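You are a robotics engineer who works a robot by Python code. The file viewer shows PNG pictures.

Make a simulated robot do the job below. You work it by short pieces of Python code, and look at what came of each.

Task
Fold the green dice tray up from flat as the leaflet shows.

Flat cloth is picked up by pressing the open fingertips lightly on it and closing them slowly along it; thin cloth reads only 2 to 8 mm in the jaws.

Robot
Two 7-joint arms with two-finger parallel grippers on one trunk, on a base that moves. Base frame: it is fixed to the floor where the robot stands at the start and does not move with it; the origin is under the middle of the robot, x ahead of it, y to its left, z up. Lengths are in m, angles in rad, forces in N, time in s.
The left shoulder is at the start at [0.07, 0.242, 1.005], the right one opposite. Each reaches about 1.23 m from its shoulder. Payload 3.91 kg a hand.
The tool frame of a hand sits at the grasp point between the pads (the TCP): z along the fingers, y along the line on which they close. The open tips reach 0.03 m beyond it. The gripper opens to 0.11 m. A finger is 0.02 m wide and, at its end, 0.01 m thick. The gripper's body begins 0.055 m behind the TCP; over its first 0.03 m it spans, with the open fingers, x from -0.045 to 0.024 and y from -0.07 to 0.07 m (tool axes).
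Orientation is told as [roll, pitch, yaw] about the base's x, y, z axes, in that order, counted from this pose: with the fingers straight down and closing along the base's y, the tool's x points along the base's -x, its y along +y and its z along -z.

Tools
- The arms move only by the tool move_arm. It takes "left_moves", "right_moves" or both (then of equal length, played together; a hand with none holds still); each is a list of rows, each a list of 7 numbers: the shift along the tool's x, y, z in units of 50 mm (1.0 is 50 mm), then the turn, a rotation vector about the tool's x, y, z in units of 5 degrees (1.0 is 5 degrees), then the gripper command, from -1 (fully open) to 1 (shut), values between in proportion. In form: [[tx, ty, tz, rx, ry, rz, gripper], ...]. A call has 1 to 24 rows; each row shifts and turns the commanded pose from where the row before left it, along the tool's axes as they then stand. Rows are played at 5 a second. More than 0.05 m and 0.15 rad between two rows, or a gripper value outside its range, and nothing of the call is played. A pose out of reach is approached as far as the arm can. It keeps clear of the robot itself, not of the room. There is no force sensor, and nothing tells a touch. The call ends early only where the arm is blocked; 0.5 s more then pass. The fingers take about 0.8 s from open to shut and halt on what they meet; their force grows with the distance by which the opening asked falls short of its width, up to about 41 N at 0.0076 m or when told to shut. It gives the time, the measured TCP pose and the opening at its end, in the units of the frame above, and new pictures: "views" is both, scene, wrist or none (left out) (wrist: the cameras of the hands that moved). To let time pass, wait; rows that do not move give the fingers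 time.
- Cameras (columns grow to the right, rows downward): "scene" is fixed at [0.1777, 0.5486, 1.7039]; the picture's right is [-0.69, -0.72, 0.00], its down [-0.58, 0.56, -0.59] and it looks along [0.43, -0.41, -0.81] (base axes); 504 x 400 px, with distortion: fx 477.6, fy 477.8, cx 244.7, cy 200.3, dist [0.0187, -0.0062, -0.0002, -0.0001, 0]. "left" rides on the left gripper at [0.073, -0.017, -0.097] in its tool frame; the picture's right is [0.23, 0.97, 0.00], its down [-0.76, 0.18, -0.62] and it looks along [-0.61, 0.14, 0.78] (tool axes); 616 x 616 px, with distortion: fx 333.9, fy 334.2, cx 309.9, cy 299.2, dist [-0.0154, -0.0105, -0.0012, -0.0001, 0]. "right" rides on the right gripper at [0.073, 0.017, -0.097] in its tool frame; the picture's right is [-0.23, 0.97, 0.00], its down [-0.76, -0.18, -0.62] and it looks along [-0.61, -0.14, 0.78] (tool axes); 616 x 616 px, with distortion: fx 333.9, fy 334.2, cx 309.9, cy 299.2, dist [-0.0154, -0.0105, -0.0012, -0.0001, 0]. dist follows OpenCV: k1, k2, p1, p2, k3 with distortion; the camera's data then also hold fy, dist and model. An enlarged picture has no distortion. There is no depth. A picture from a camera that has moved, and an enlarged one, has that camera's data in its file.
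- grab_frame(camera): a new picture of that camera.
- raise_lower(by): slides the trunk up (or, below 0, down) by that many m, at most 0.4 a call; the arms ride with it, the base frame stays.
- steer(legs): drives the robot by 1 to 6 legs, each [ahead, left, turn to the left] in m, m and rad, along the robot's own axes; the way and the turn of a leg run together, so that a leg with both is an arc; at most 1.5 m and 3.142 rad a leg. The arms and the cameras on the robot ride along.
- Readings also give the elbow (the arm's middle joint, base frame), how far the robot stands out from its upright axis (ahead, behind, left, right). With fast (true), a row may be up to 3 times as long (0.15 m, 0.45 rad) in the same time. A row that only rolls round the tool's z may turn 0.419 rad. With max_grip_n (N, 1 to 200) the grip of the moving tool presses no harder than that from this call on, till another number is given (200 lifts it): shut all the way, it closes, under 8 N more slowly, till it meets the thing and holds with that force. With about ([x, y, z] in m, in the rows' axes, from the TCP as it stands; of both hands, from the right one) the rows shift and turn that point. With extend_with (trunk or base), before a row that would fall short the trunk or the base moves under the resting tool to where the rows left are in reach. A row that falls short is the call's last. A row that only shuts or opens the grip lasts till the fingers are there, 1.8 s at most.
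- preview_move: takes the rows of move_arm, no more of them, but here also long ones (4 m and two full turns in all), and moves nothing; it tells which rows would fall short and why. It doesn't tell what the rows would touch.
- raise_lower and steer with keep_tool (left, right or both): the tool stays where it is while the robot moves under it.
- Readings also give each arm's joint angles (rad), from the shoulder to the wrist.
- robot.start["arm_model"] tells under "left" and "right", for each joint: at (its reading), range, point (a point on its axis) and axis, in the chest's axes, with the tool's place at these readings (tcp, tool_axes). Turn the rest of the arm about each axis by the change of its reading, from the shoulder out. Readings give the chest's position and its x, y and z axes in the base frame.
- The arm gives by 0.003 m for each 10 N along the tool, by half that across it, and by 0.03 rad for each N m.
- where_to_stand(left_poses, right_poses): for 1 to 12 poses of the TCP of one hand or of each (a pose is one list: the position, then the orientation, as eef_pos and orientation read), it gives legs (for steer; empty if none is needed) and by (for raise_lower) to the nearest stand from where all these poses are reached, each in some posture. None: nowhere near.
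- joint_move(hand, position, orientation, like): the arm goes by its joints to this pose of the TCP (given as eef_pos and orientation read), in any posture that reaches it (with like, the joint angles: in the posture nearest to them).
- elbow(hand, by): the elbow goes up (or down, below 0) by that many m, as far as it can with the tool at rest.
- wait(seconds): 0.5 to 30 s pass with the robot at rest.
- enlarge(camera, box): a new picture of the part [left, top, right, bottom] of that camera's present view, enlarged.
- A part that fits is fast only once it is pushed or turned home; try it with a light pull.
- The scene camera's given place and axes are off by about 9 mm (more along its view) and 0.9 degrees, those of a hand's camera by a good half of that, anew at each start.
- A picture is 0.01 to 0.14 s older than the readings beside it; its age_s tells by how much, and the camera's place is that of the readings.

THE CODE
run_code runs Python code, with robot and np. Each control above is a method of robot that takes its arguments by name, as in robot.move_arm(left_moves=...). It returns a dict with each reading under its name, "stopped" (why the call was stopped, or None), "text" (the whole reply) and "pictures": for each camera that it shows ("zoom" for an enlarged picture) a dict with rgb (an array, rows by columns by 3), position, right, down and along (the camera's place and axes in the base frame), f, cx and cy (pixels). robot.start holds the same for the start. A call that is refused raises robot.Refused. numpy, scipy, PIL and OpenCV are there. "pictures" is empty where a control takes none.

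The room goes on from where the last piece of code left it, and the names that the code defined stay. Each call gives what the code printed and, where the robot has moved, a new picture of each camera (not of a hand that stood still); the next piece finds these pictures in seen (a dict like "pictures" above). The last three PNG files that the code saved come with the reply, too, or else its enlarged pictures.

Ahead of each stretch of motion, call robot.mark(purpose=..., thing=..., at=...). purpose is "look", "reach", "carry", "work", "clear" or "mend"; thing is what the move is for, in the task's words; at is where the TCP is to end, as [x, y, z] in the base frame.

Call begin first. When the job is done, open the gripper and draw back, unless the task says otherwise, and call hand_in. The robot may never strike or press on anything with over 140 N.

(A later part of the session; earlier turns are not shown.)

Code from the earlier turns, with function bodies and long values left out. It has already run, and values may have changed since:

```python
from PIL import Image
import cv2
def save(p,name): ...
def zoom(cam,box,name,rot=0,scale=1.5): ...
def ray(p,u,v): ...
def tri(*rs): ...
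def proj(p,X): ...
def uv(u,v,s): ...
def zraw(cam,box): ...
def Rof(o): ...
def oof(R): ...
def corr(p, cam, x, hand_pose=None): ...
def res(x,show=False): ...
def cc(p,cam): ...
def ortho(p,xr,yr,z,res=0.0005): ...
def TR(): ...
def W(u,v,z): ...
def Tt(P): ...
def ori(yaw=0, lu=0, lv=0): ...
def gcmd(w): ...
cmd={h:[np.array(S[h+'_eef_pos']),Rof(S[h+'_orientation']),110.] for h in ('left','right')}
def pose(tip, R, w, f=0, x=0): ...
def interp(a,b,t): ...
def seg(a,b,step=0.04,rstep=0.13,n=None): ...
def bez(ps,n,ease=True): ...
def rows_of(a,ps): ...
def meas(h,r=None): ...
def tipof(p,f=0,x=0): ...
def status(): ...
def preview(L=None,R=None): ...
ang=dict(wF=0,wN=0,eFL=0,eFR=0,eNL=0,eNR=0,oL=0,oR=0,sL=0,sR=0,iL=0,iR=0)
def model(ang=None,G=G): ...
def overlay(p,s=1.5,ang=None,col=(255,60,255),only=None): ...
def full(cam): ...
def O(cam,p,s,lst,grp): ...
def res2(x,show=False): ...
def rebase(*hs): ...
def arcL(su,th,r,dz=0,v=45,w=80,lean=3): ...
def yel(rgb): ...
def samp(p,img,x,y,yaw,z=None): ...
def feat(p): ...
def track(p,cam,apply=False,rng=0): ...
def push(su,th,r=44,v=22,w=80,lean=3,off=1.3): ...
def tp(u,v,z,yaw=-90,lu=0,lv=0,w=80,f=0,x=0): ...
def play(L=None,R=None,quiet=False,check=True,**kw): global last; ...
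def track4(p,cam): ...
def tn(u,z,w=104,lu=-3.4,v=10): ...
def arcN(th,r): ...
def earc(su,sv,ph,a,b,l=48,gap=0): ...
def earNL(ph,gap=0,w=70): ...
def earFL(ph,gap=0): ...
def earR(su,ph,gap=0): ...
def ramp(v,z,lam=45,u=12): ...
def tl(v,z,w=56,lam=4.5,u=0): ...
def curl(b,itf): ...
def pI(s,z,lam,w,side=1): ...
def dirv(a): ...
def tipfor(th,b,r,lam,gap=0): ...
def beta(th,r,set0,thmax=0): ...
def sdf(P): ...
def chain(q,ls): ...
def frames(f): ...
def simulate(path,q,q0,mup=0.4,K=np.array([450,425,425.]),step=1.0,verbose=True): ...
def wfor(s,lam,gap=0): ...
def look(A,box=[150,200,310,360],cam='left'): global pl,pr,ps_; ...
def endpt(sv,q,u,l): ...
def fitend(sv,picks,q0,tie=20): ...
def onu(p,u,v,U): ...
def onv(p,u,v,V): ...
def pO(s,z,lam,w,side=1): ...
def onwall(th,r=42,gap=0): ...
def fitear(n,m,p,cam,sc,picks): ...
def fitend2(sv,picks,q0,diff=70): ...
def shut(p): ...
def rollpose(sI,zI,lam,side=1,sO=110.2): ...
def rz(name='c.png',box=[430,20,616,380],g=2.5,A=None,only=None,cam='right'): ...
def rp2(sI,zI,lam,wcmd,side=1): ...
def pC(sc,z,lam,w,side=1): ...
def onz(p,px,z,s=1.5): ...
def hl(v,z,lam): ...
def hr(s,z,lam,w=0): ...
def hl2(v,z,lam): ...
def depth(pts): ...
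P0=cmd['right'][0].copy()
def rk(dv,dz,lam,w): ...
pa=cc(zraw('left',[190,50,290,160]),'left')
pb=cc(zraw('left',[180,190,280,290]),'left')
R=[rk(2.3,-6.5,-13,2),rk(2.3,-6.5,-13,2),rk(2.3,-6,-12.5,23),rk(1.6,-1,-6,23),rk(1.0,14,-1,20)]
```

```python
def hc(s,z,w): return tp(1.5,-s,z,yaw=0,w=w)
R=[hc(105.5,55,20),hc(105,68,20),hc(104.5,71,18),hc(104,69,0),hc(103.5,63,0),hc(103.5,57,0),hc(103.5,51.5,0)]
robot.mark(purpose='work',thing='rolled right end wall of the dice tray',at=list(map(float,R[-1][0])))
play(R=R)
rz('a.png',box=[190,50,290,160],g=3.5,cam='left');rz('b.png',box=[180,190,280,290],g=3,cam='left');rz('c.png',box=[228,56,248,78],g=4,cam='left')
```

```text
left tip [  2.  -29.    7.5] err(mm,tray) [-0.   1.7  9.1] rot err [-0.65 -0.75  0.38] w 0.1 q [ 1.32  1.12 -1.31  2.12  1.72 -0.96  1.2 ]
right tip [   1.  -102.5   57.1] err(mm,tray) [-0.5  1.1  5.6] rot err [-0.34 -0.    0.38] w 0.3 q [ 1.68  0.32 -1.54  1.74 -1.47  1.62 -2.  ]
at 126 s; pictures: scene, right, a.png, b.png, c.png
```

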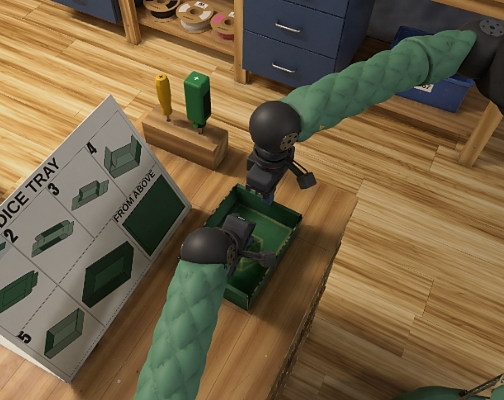

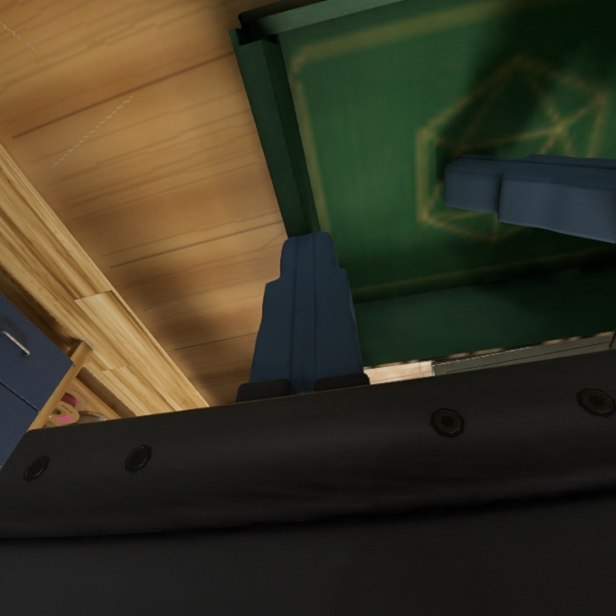

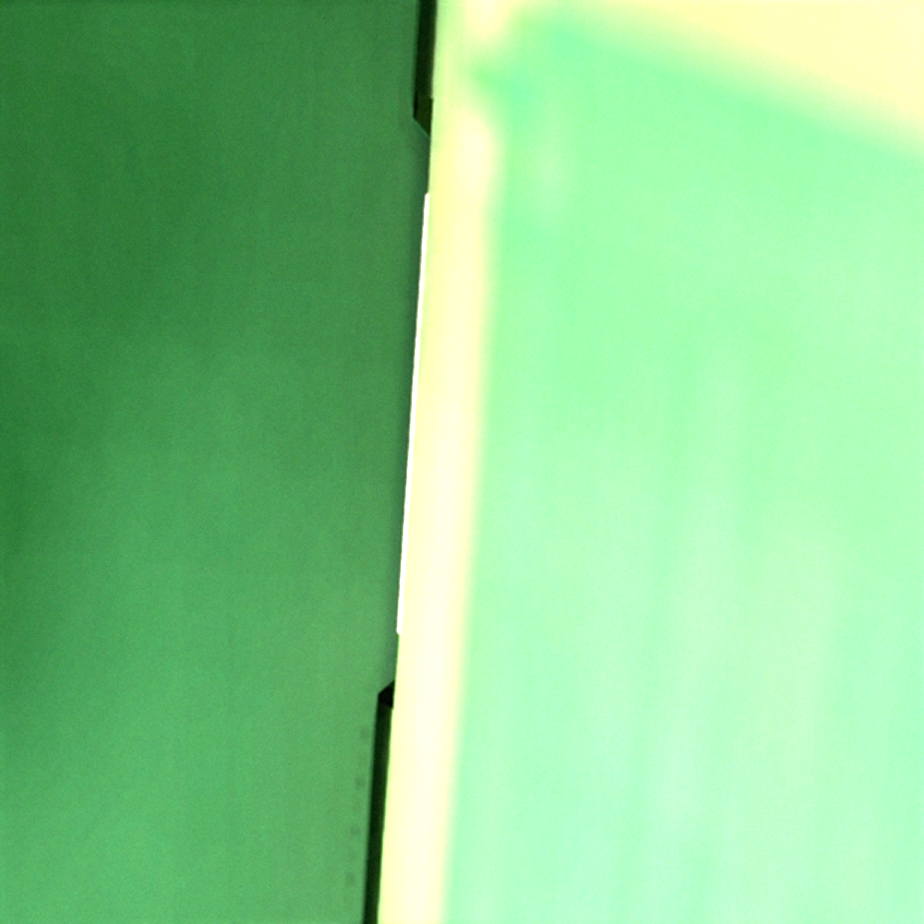

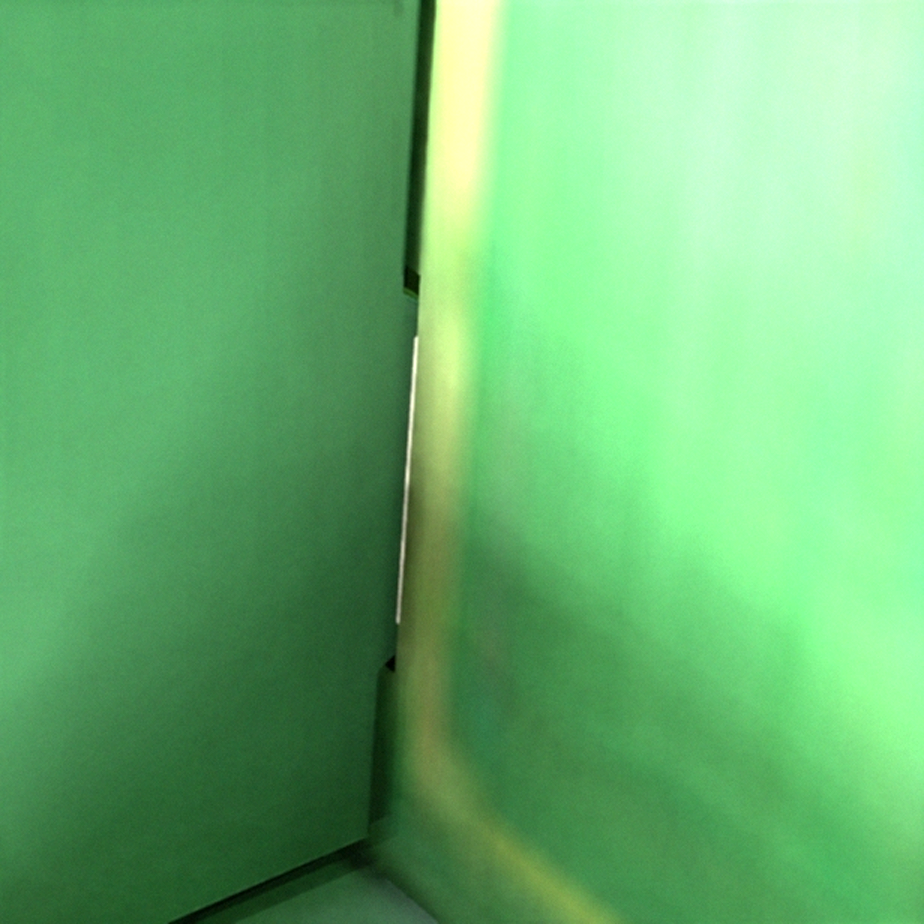

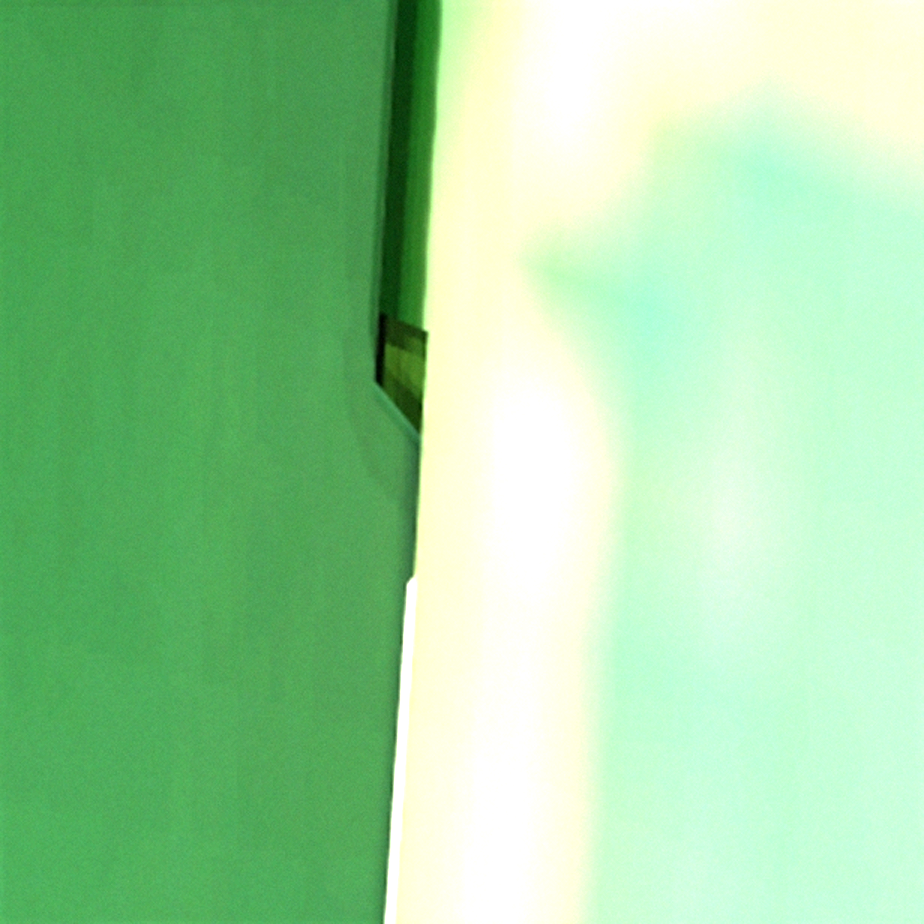

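```python
R=[hc(103.3,49.5,0),hc(103.2,48,0)]
robot.mark(purpose='work',thing='rolled right end wall of the dice tray',at=list(map(float,R[-1][0])))
play(R=R)
rz('a.png',box=[190,50,290,160],g=3.5,cam='left');rz('b.png',box=[180,190,280,290],g=3,cam='left');rz('c.png',box=[228,56,248,78],g=4,cam='left')
```

```text
left tip [  2.1 -29.    7.4] err(mm,tray) [-0.   1.7  9. ] rot err [-0.65 -0.75  0.49] w 0.1 q [ 1.32  1.12 -1.31  2.12  1.72 -0.96  1.2 ]
right tip [   0.6 -102.6   55.6] err(mm,tray) [-1.   0.8  7.6] rot err [-0.34 -0.06  0.38] w 0.3 q [ 1.68  0.32 -1.54  1.74 -1.47  1.62 -2.  ]
at 127 s; pictures: scene, a.png, b.png, c.png
```

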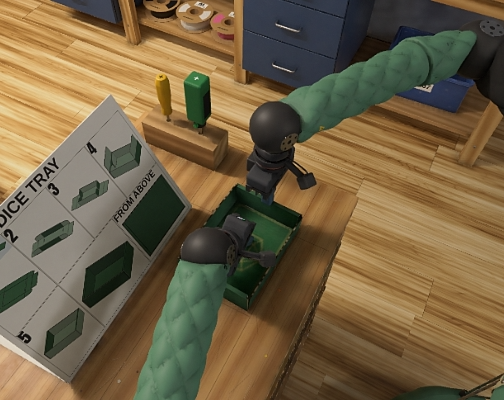

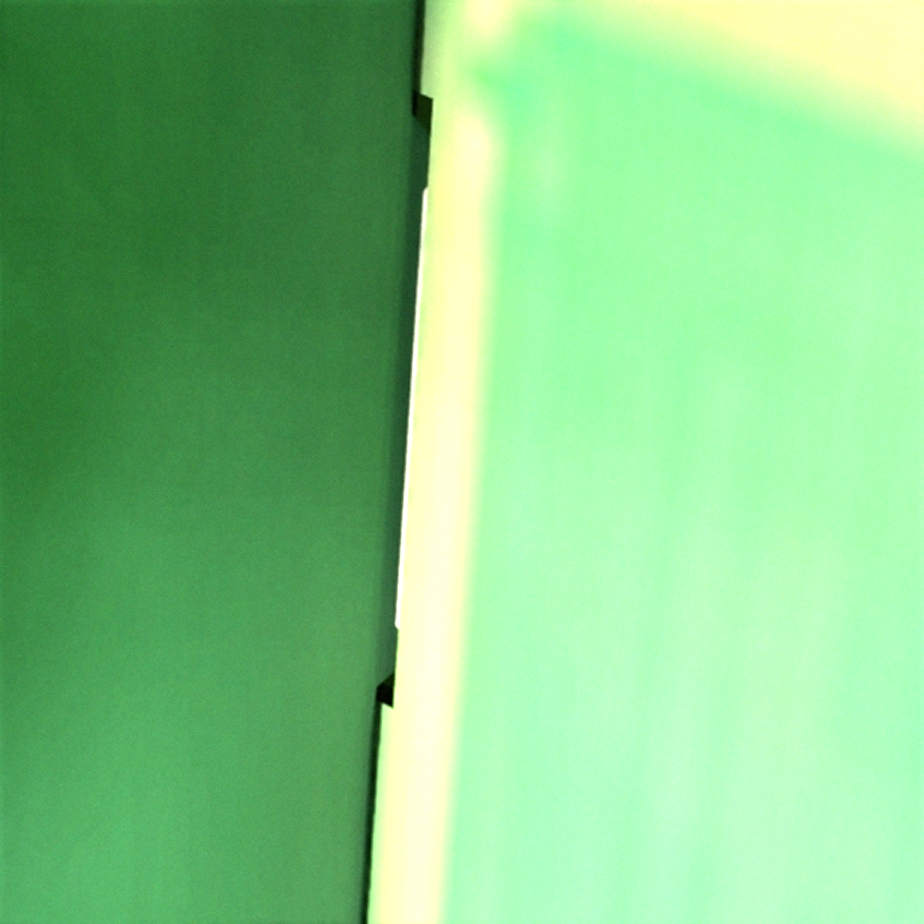

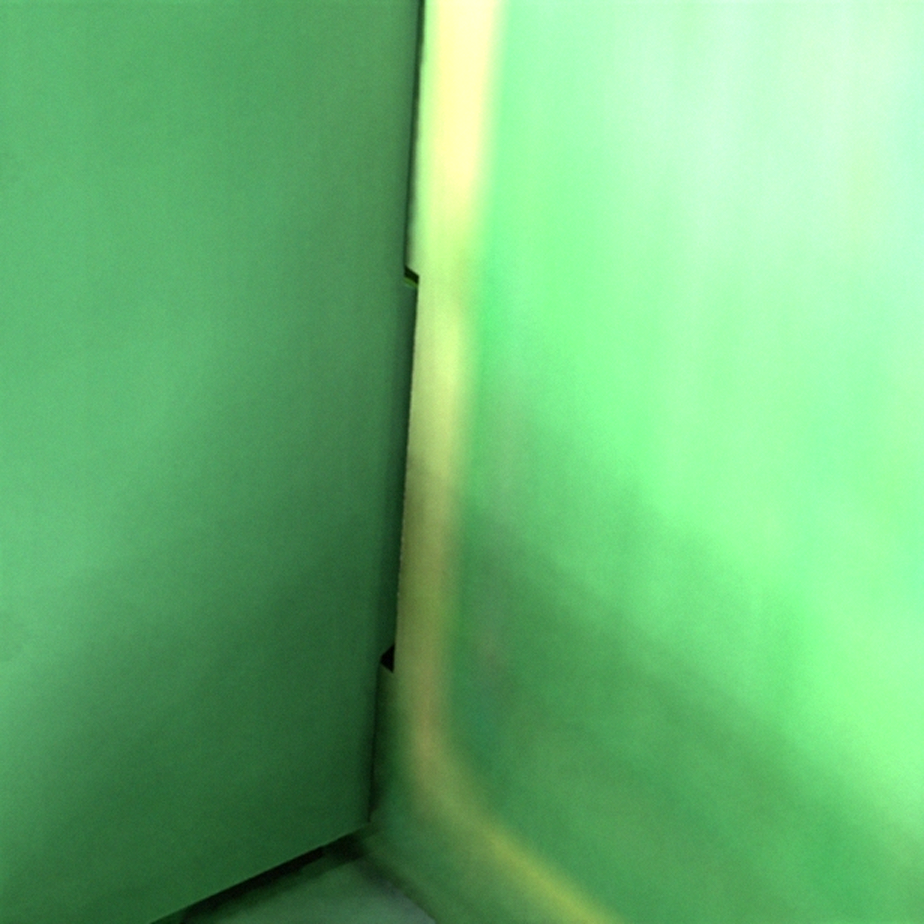

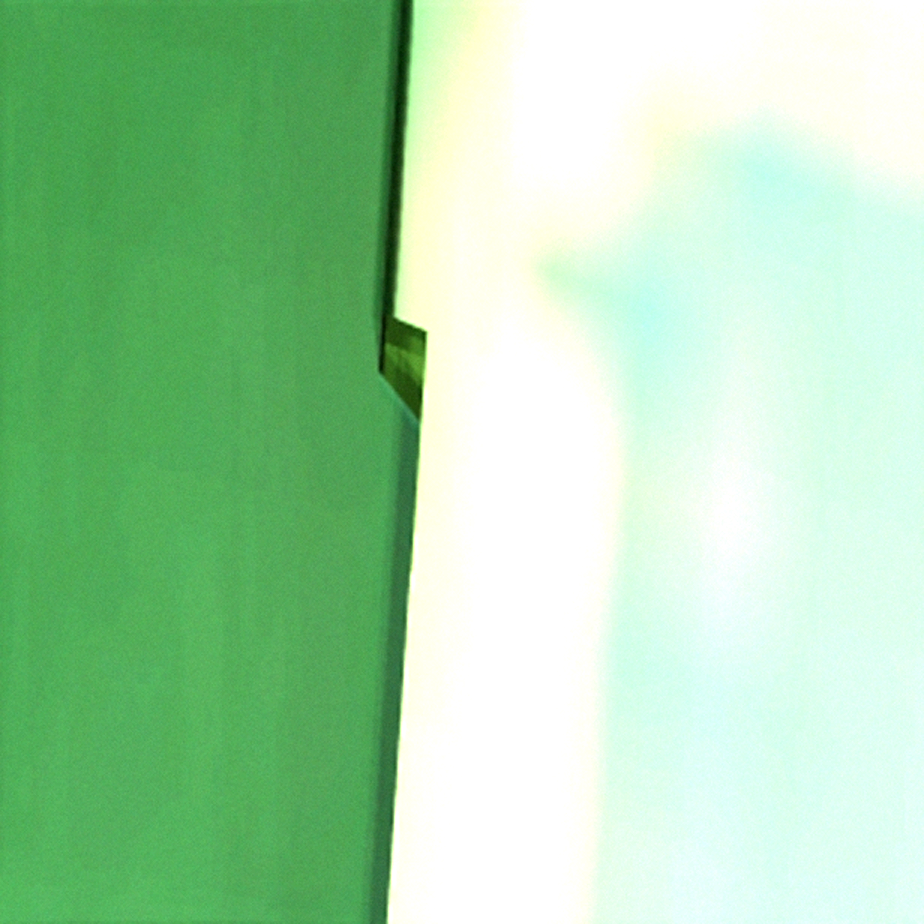

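```python
pa=cc(rz('a.png',box=[190,50,290,160],g=2.5,cam='left'),'left');pb=cc(rz('b.png',box=[180,190,280,290],g=2.5,cam='left'),'left')
depth([(pa,(433,99)),(pa,(393,708)),(pb,(419,276)),(pb,(395,673)),(pa,(414,115)),(pa,(378,690)),(pb,(404,278)),(pb,(380,660))])
```

```text
slot [   1.31 -101.3     3.  ]
3 [ 0.33 -1.59  0.  ]
4 [-0.3  -0.34  1.  ]
5 [-0.94  0.9   2.  ]
6 [-1.58  2.14  3.  ]
at 127 s; pictures: a.png, b.png
```

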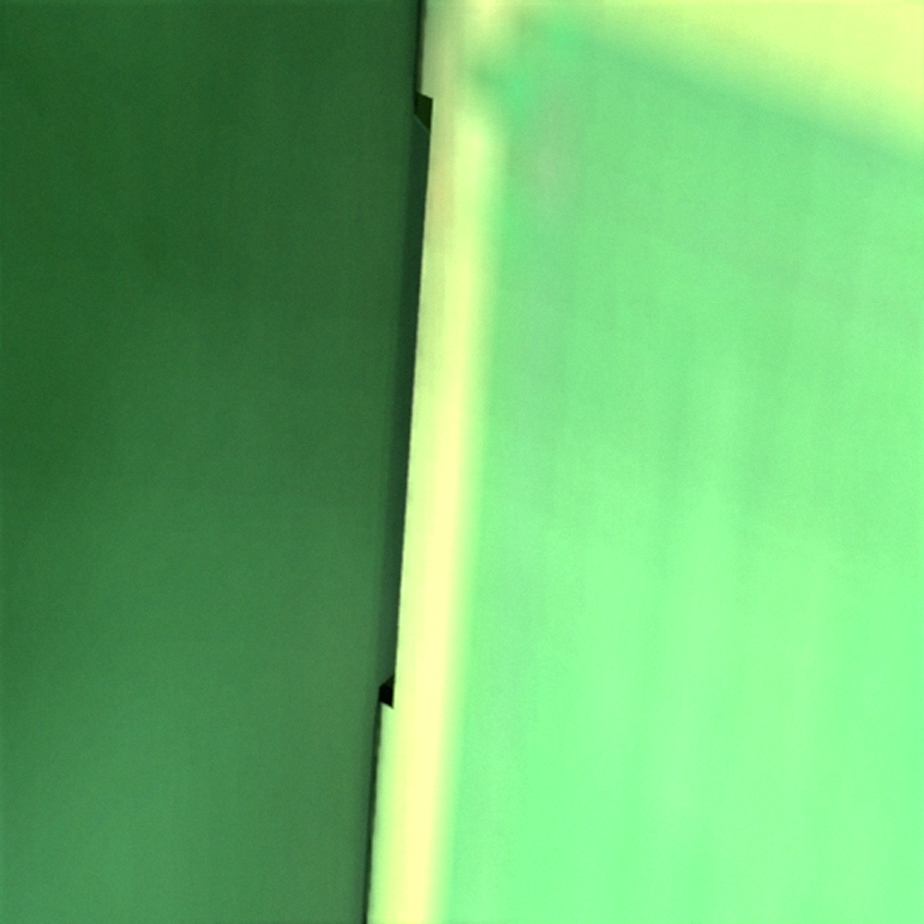

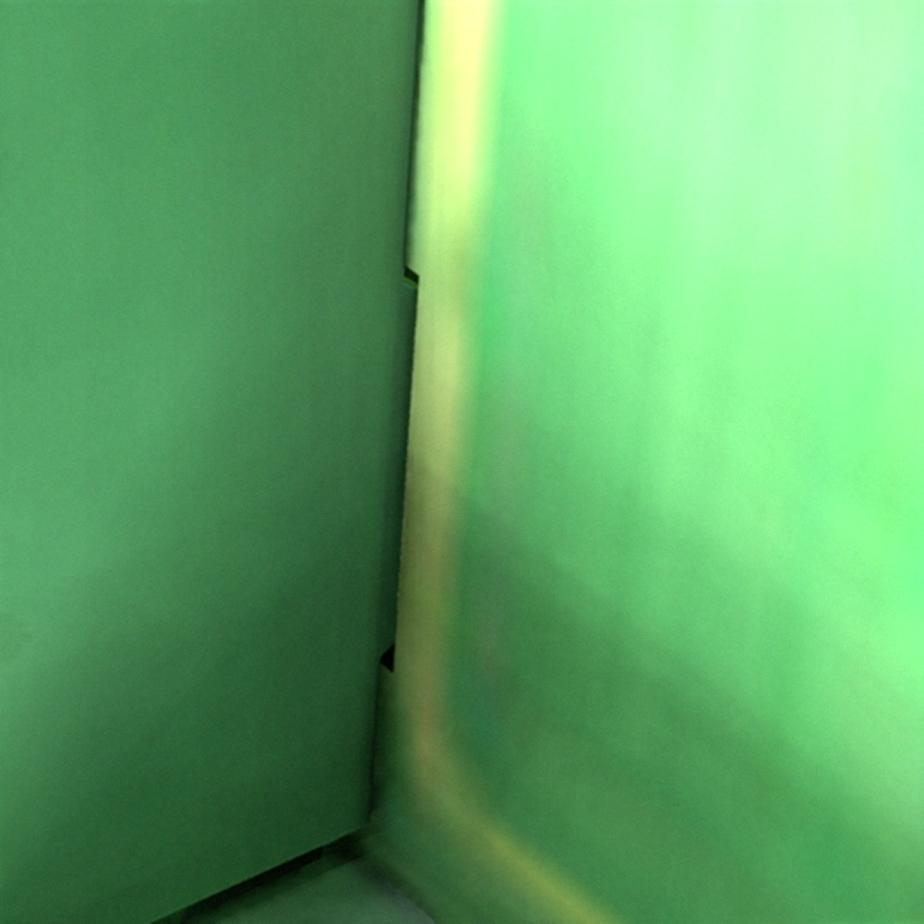

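```python
def f(u,v,z,lv,w): return tp(u,v,z,yaw=0,lv=lv,w=w)
L=[f(2,-29.5,9,41,0),f(2,-26,30,40,0),f(0,-14,60,38,0),f(-6,12,90,35,10),f(-16,48,116,32,35),f(-28,88,136,29,65),f(-39,122,148,26.5,95),f(-45,140,153,25,110)]
R=[f(1.5,-103.5,60,0,0),f(0,-105,74,-2,0),f(-5,-110,94,-7,20),f(-13,-117,113,-12,45),f(-23,-125,130,-17,70),f(-33,-132,142,-21,95),f(-41,-137,150,-24,110),f(-45,-140,153,-25,110)]
robot.mark(purpose='clear',thing='dice tray',at=list(map(float,R[-1][0])))
play(L=L,R=R)
ang.update(wF=90,wN=90,oL=90,sL=90,iL=90,oR=90,sR=90,iR=90,eFL=90,eFR=90,eNL=90,eNR=90)
look(ang,[185,165,325,325])
```

```text
left tip [-47.3 139.7 152.6] err(mm,tray) [-2.5 -0.2 -0.5] rot err [-0.32 -0.23  0.55] w 110.0 q [ 1.52  1.34 -1.15  2.19  1.94 -1.46  1.18]
right tip [ -45.4 -138.7  151.1] err(mm,tray) [-0.4  1.6 -1.8] rot err [-0.59  0.06 -0.08] w 110.0 q [ 1.6   0.53 -1.29  1.87 -1.26  1.46 -2.05]
at 129 s; pictures: scene, right, left, a.png, b.png, c.png
```

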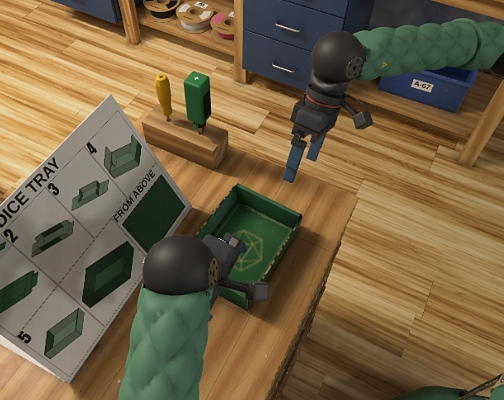

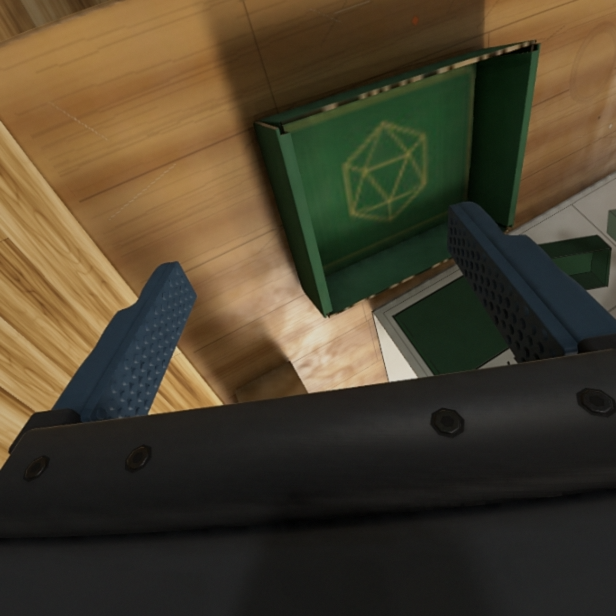

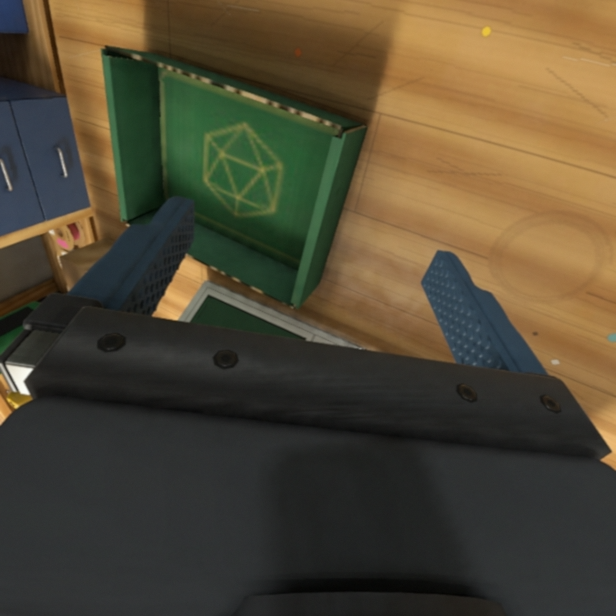

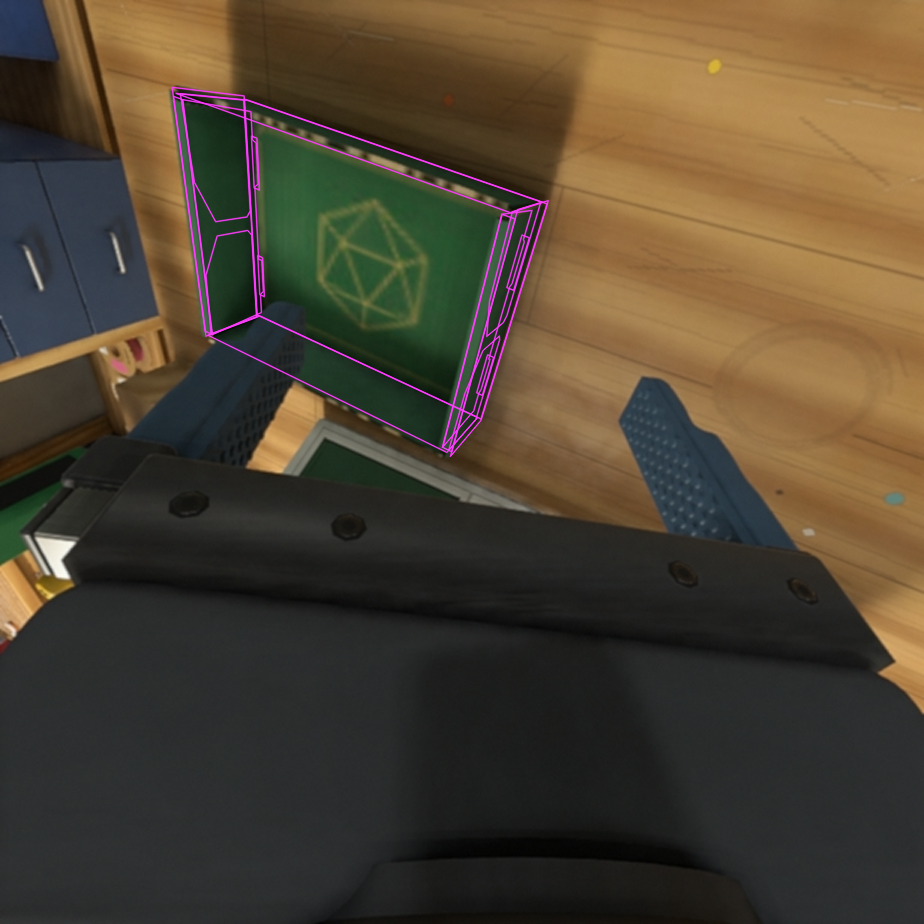

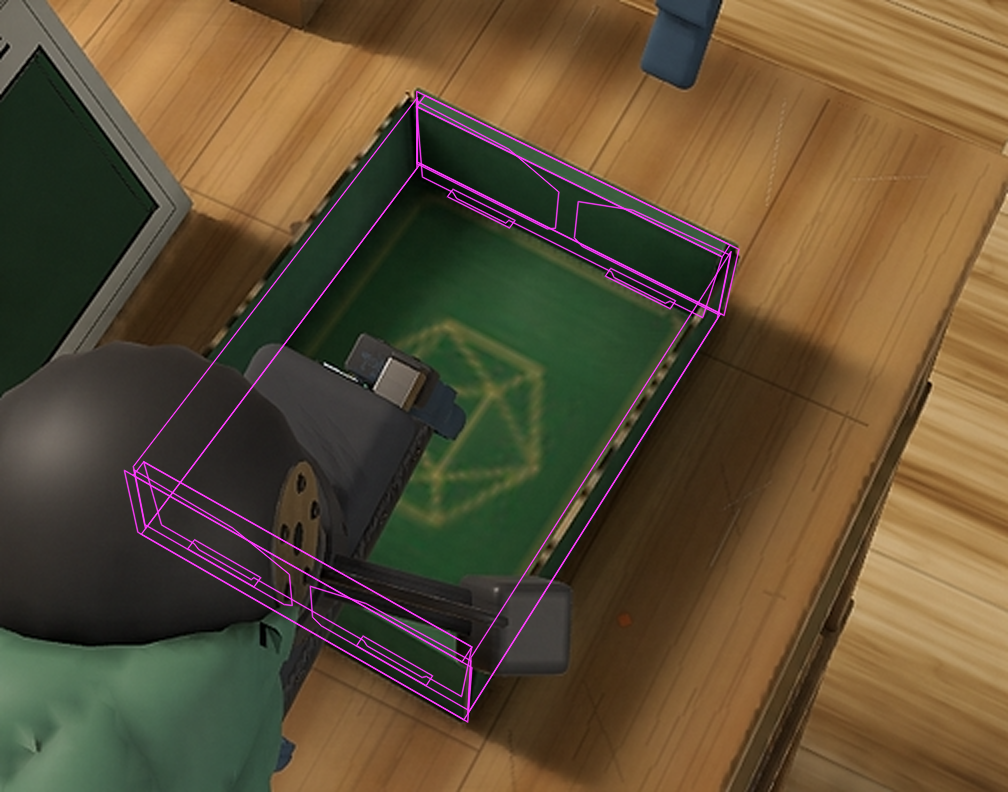

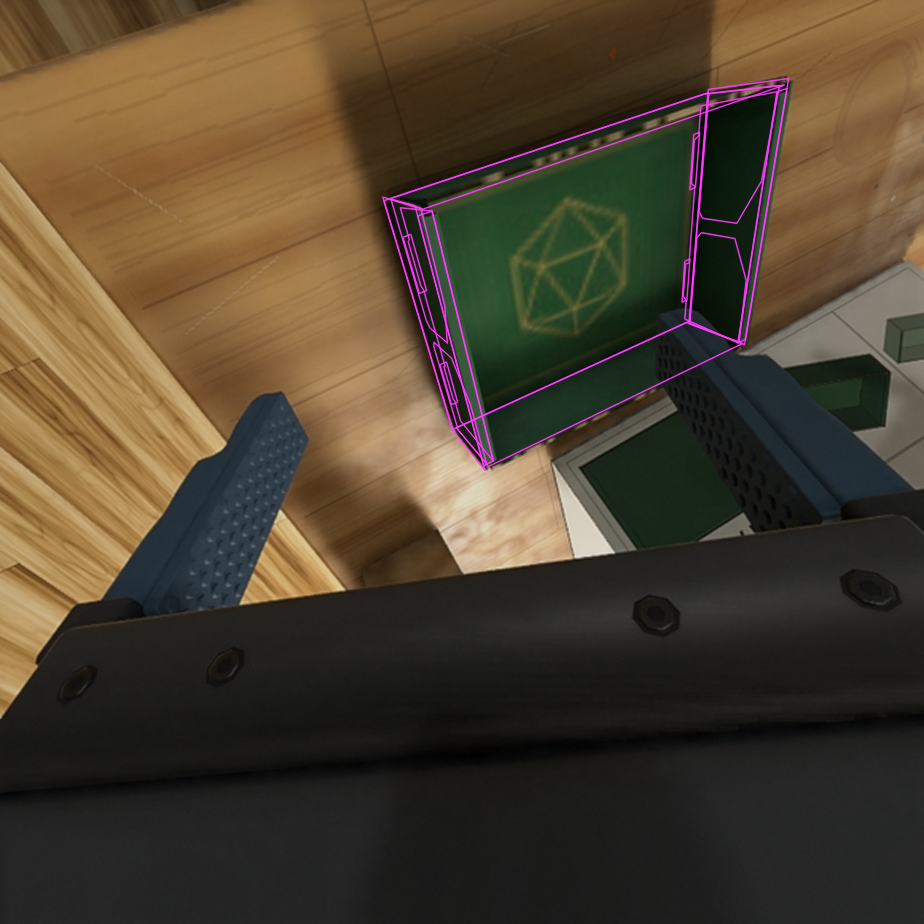

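```python
pa=cc(rz('a.png',box=[415,70,535,205],g=2.5,cam='right'),'right');pb=cc(rz('b.png',box=[100,70,230,205],g=2.2,cam='left'),'left')
pc=cc(rz('c.png',box=[240,30,550,330],g=1.6,cam='right'),'right')
```

```text
at 129 s; pictures: a.png, b.png, c.png
```

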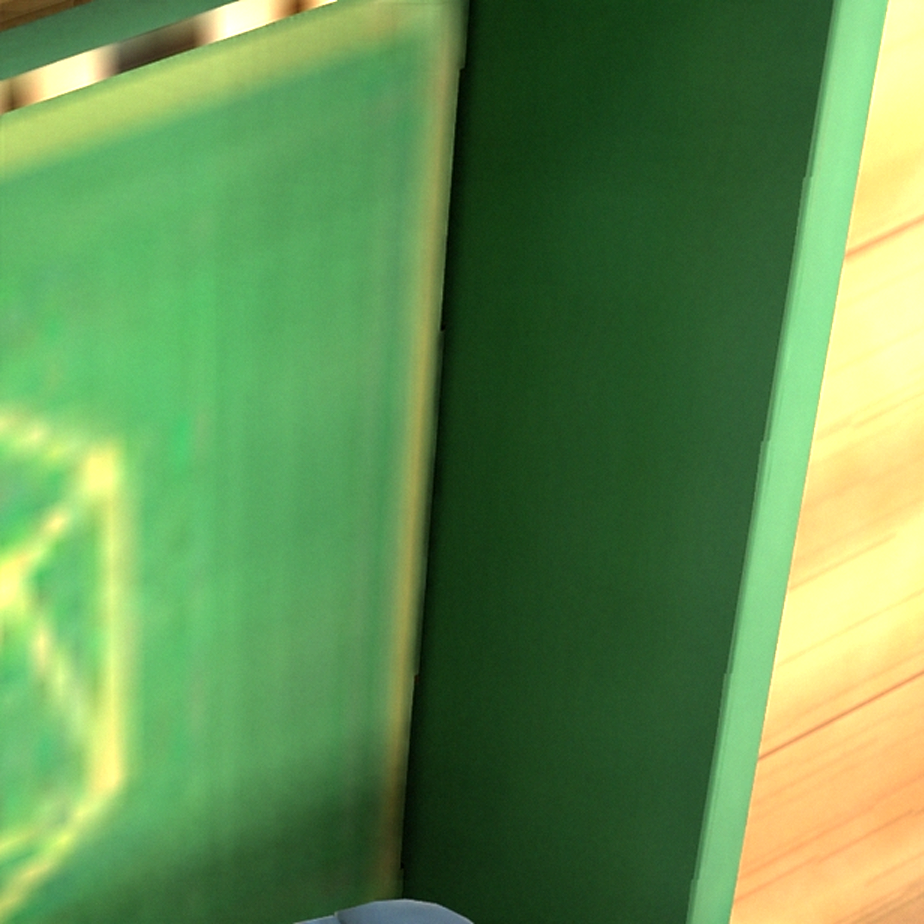

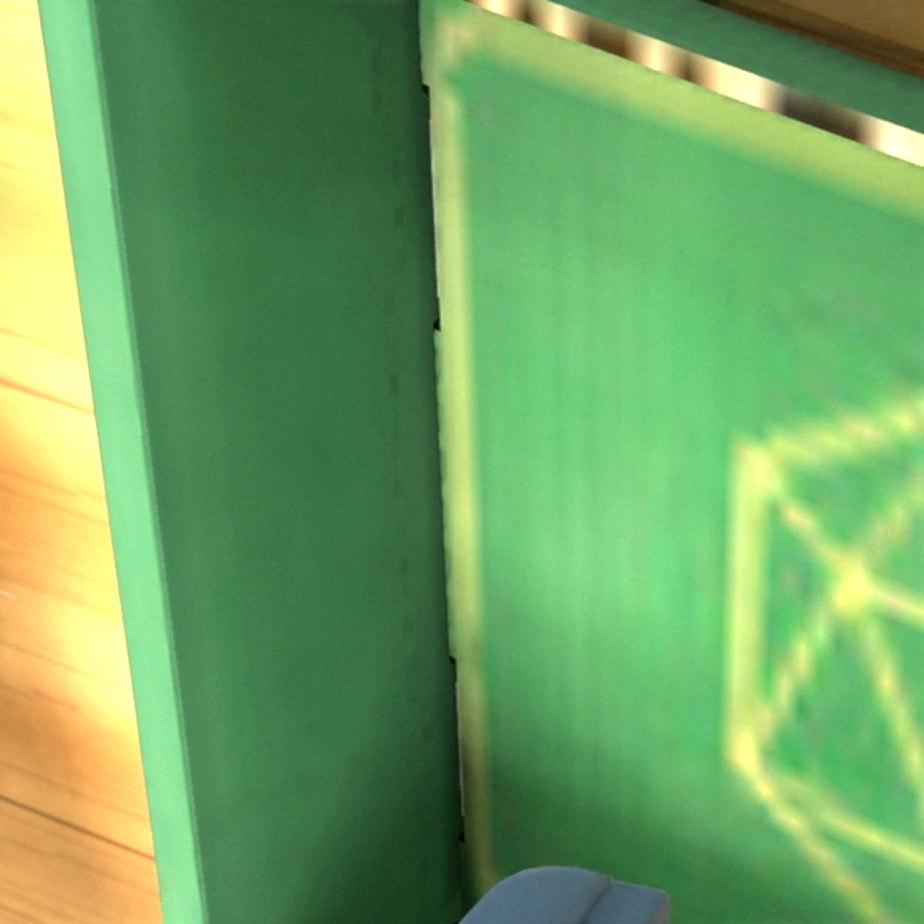

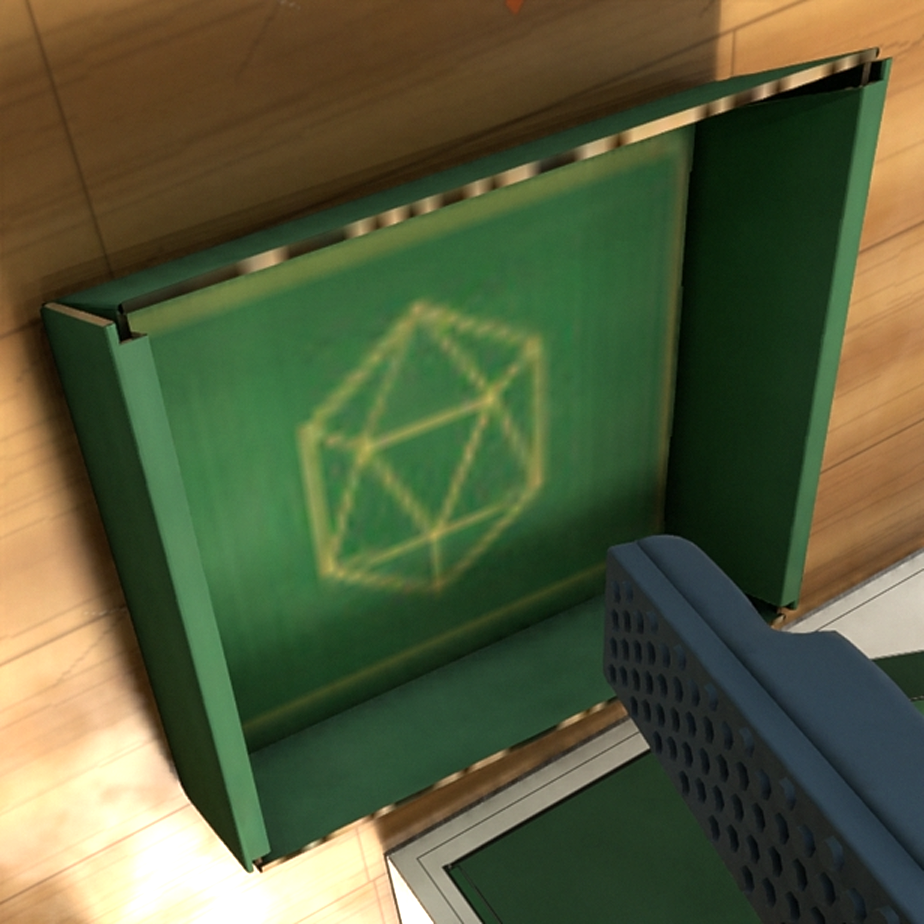

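```python
pa=cc(rz('a.png',box=[450,72,500,124],g=4.5,cam='right'),'right');pb=cc(rz('b.png',box=[142,76,192,126],g=3,cam='left'),'left')
pc=cc(rz('c.png',box=[445,160,495,210],g=5,cam='right'),'right')
print(Tt(pa['position']),Tt(pb['position']))
```

```text
[-115.7526 -172.7291  267.2538] [-122.3359  178.9506  285.1786]
at 129 s; pictures: a.png, b.png, c.png
```

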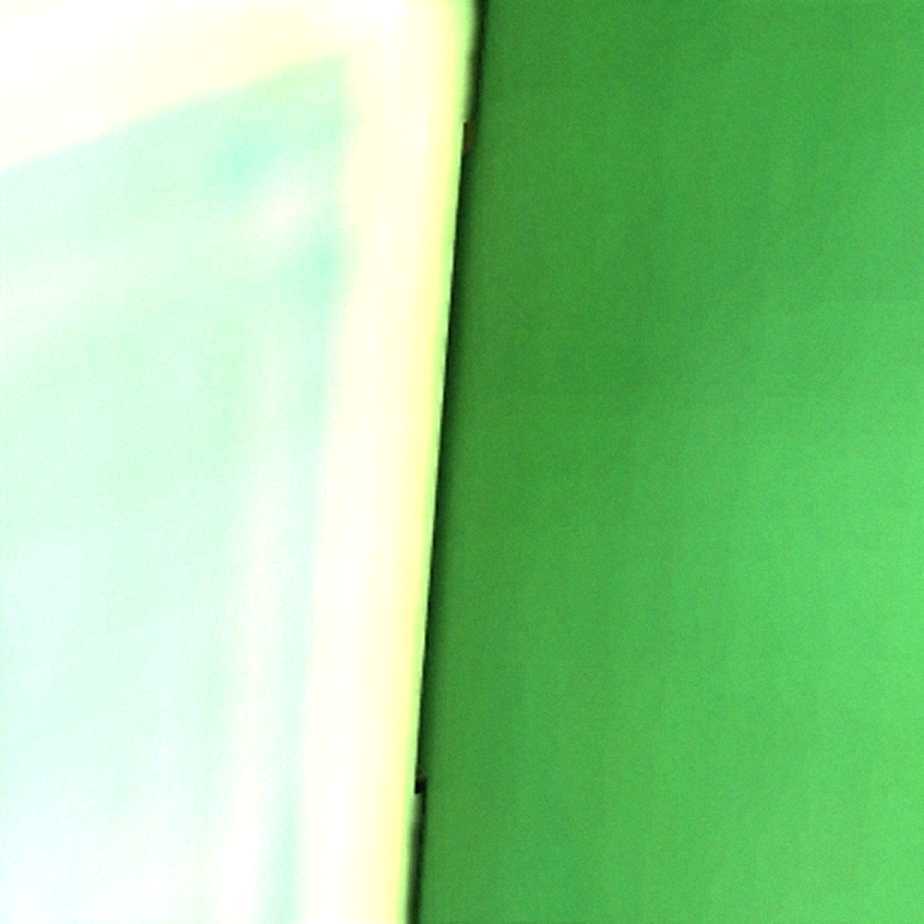

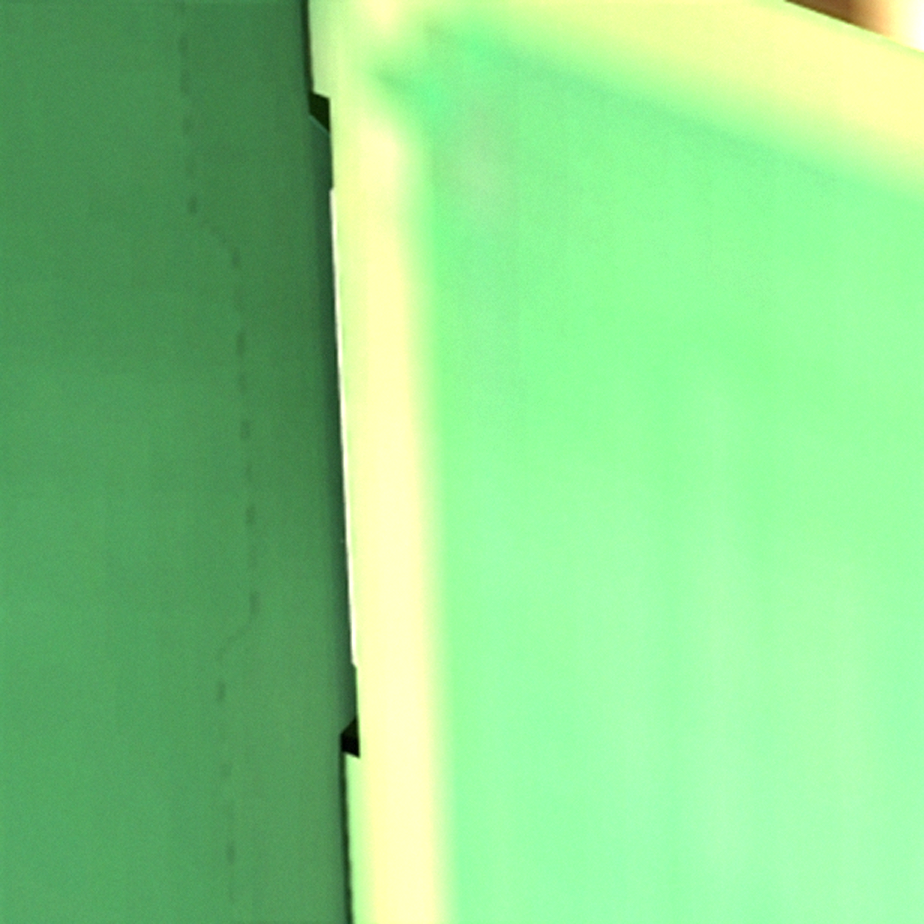

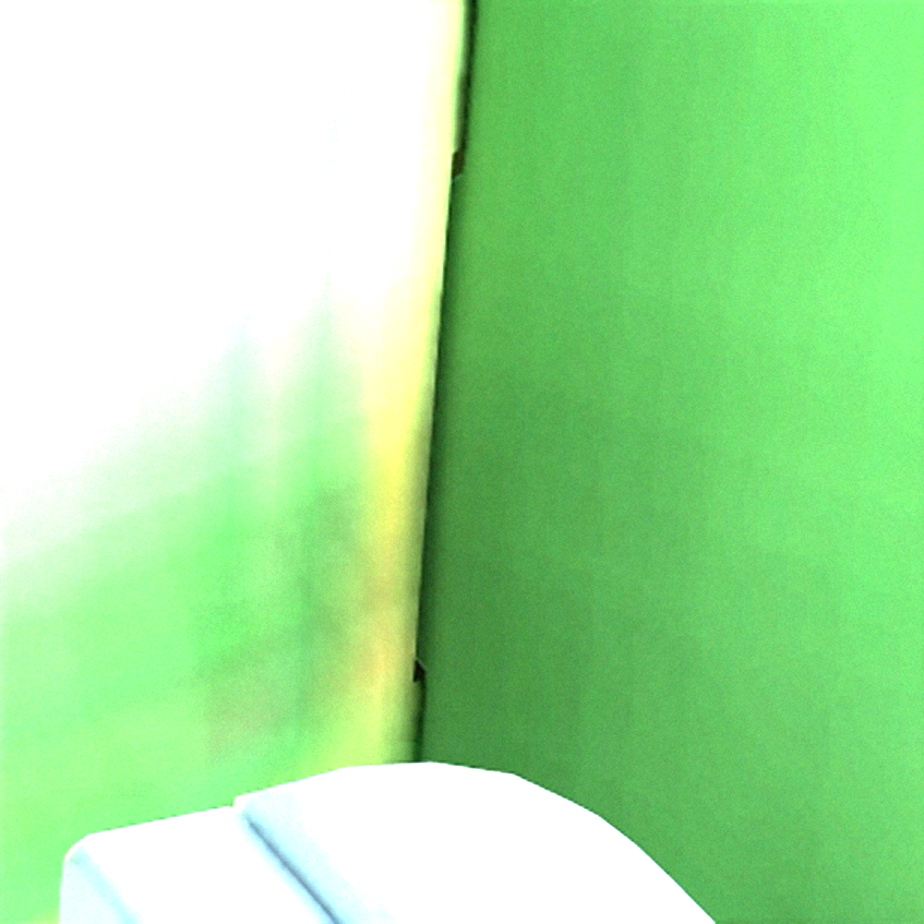

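```python
def crop(cam,P,half=8,gam=0.6,size=450):
    p0=cc(full(cam),cam);x,y=proj(p0,W(*P));b=[int(x-25),int(y-25),int(x+25),int(y+25)]
    p=cc(zraw(cam,b),cam);x,y=proj(p,W(*P));k=616/50*half;x0,y0=int(x-k),int(y-k);n=int(2*k)
    im=p['rgb'][y0:y0+n,x0:x0+n].astype('f4');im=(im/np.percentile(im,99.5)).clip(0,1)**gam*255
    return cv2.resize(im.astype('u1'),(size,size),interpolation=cv2.INTER_CUBIC),(p,x0,y0,n,size)
C=[crop('right',(u,99.5,3),half=5) for u in (-55,-25,25,55)]
Image.fromarray(np.vstack([np.hstack([C[0][0],C[1][0]]),np.hstack([C[2][0],C[3][0]])])).save('a.png')
D=[crop('right',(-74,105,55),half=12),crop('left',(-74,-110,55),half=12),crop('left',(-74,101,55),half=14),crop('right',(-74,-105,55),half=14)]
Image.fromarray(np.vstack([np.hstack([D[0][0],D[1][0]]),np.hstack([D[2][0],D[3][0]])])).save('b.png')
```

```text
at 129 s; pictures: a.png, b.png
```

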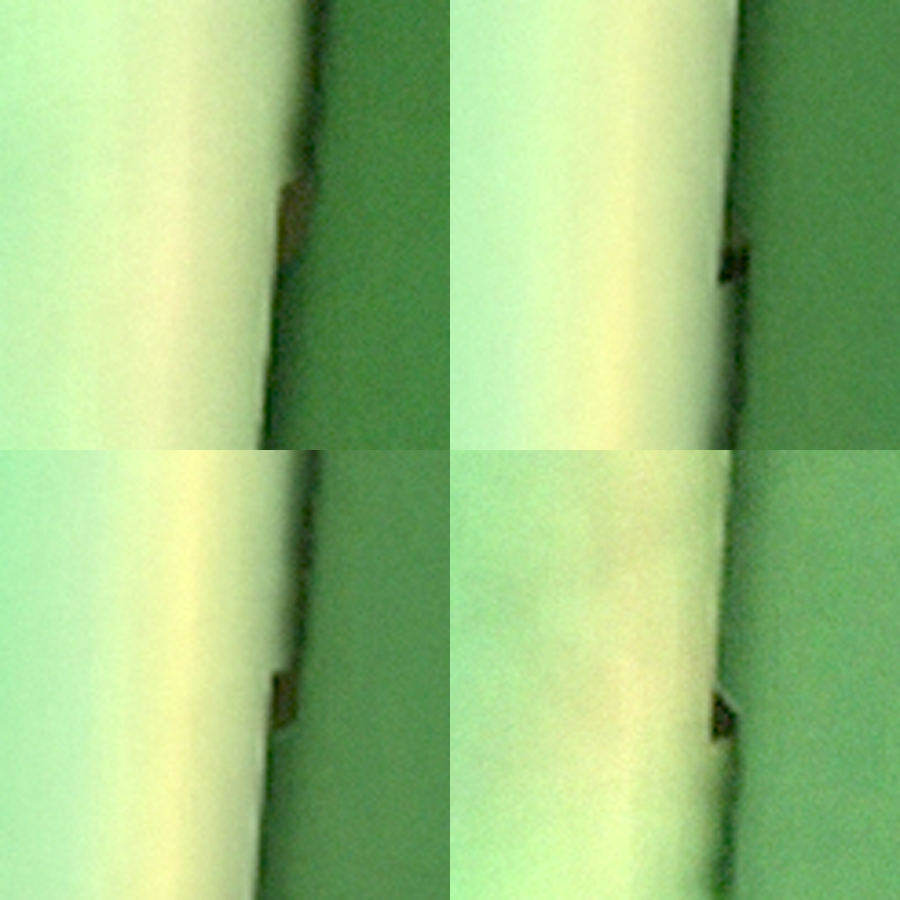

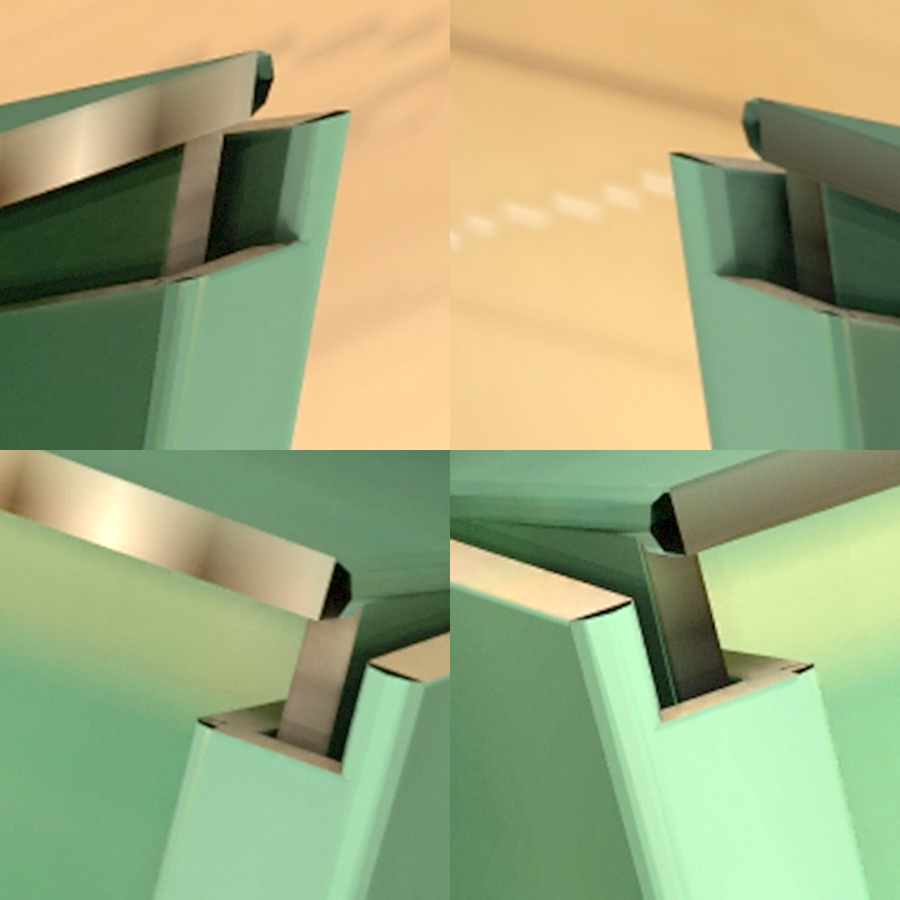

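```python
def R_(c,px):
    p,x0,y0,n,size=c[1];return ray(p,x0+(px[0]+.5)*n/size-.5,y0+(px[1]+.5)*n/size-.5)
def Z_(c,px,z):
    o,d=R_(c,px);return Tt(o+(0.84+z/1000-o[2])/d[2]*d)
sl=np.mean([Z_(c,px,3) for c,px in zip(C,[(279,187),(270,286),(274,222),(262,292)])],0)
for z in (3,3.5,4,4.5): print(z,(np.mean([Z_(c,px,z) for c,px in zip(C,[(304,247),(298,247),(296,275),(287,272)])],0)-sl).round(2))
# strip: two ends of the strip's cut end (outer face), seen by both cameras
for nm,(c1,a1,b1),(c2,a2,b2) in (('left',(D[0],(300,241),(197,278)),(D[2],(341,324),(213,277))),('right',(D[1],(266,275),(371,313)),(D[3],(211,272),(349,224)))):
    a=Tt(tri(R_(c1,a1),R_(c2,a2))[0]);b=Tt(tri(R_(c1,b1),R_(c2,b2))[0]);print(nm,a.round(1),b.round(1),(b-a).round(2))
print(robot.grab_frame(camera='scene')['pictures']['scene']['rgb'].shape)
Image.fromarray(np.hstack([robot.start['pictures']['scene']['rgb'],robot.grab_frame(camera='scene')['pictures']['scene']['rgb']])).resize((1512,600)).save('a.png')
```

```text
3 [0.49 0.76 0.  ]
3.5 [0.26 0.25 0.5 ]
4 [ 0.04 -0.27  1.  ]
4.5 [-0.18 -0.79  1.5 ]
left [-72.6 107.5  56.7] [-72.6 101.6  56.7] [ 0.01 -5.9  -0.01]
right [ -72.9 -106.4   56.2] [ -72.8 -100.5   55.8] [ 0.08  5.93 -0.35]
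(400, 504, 3)
at 129 s; pictures: a.png
```

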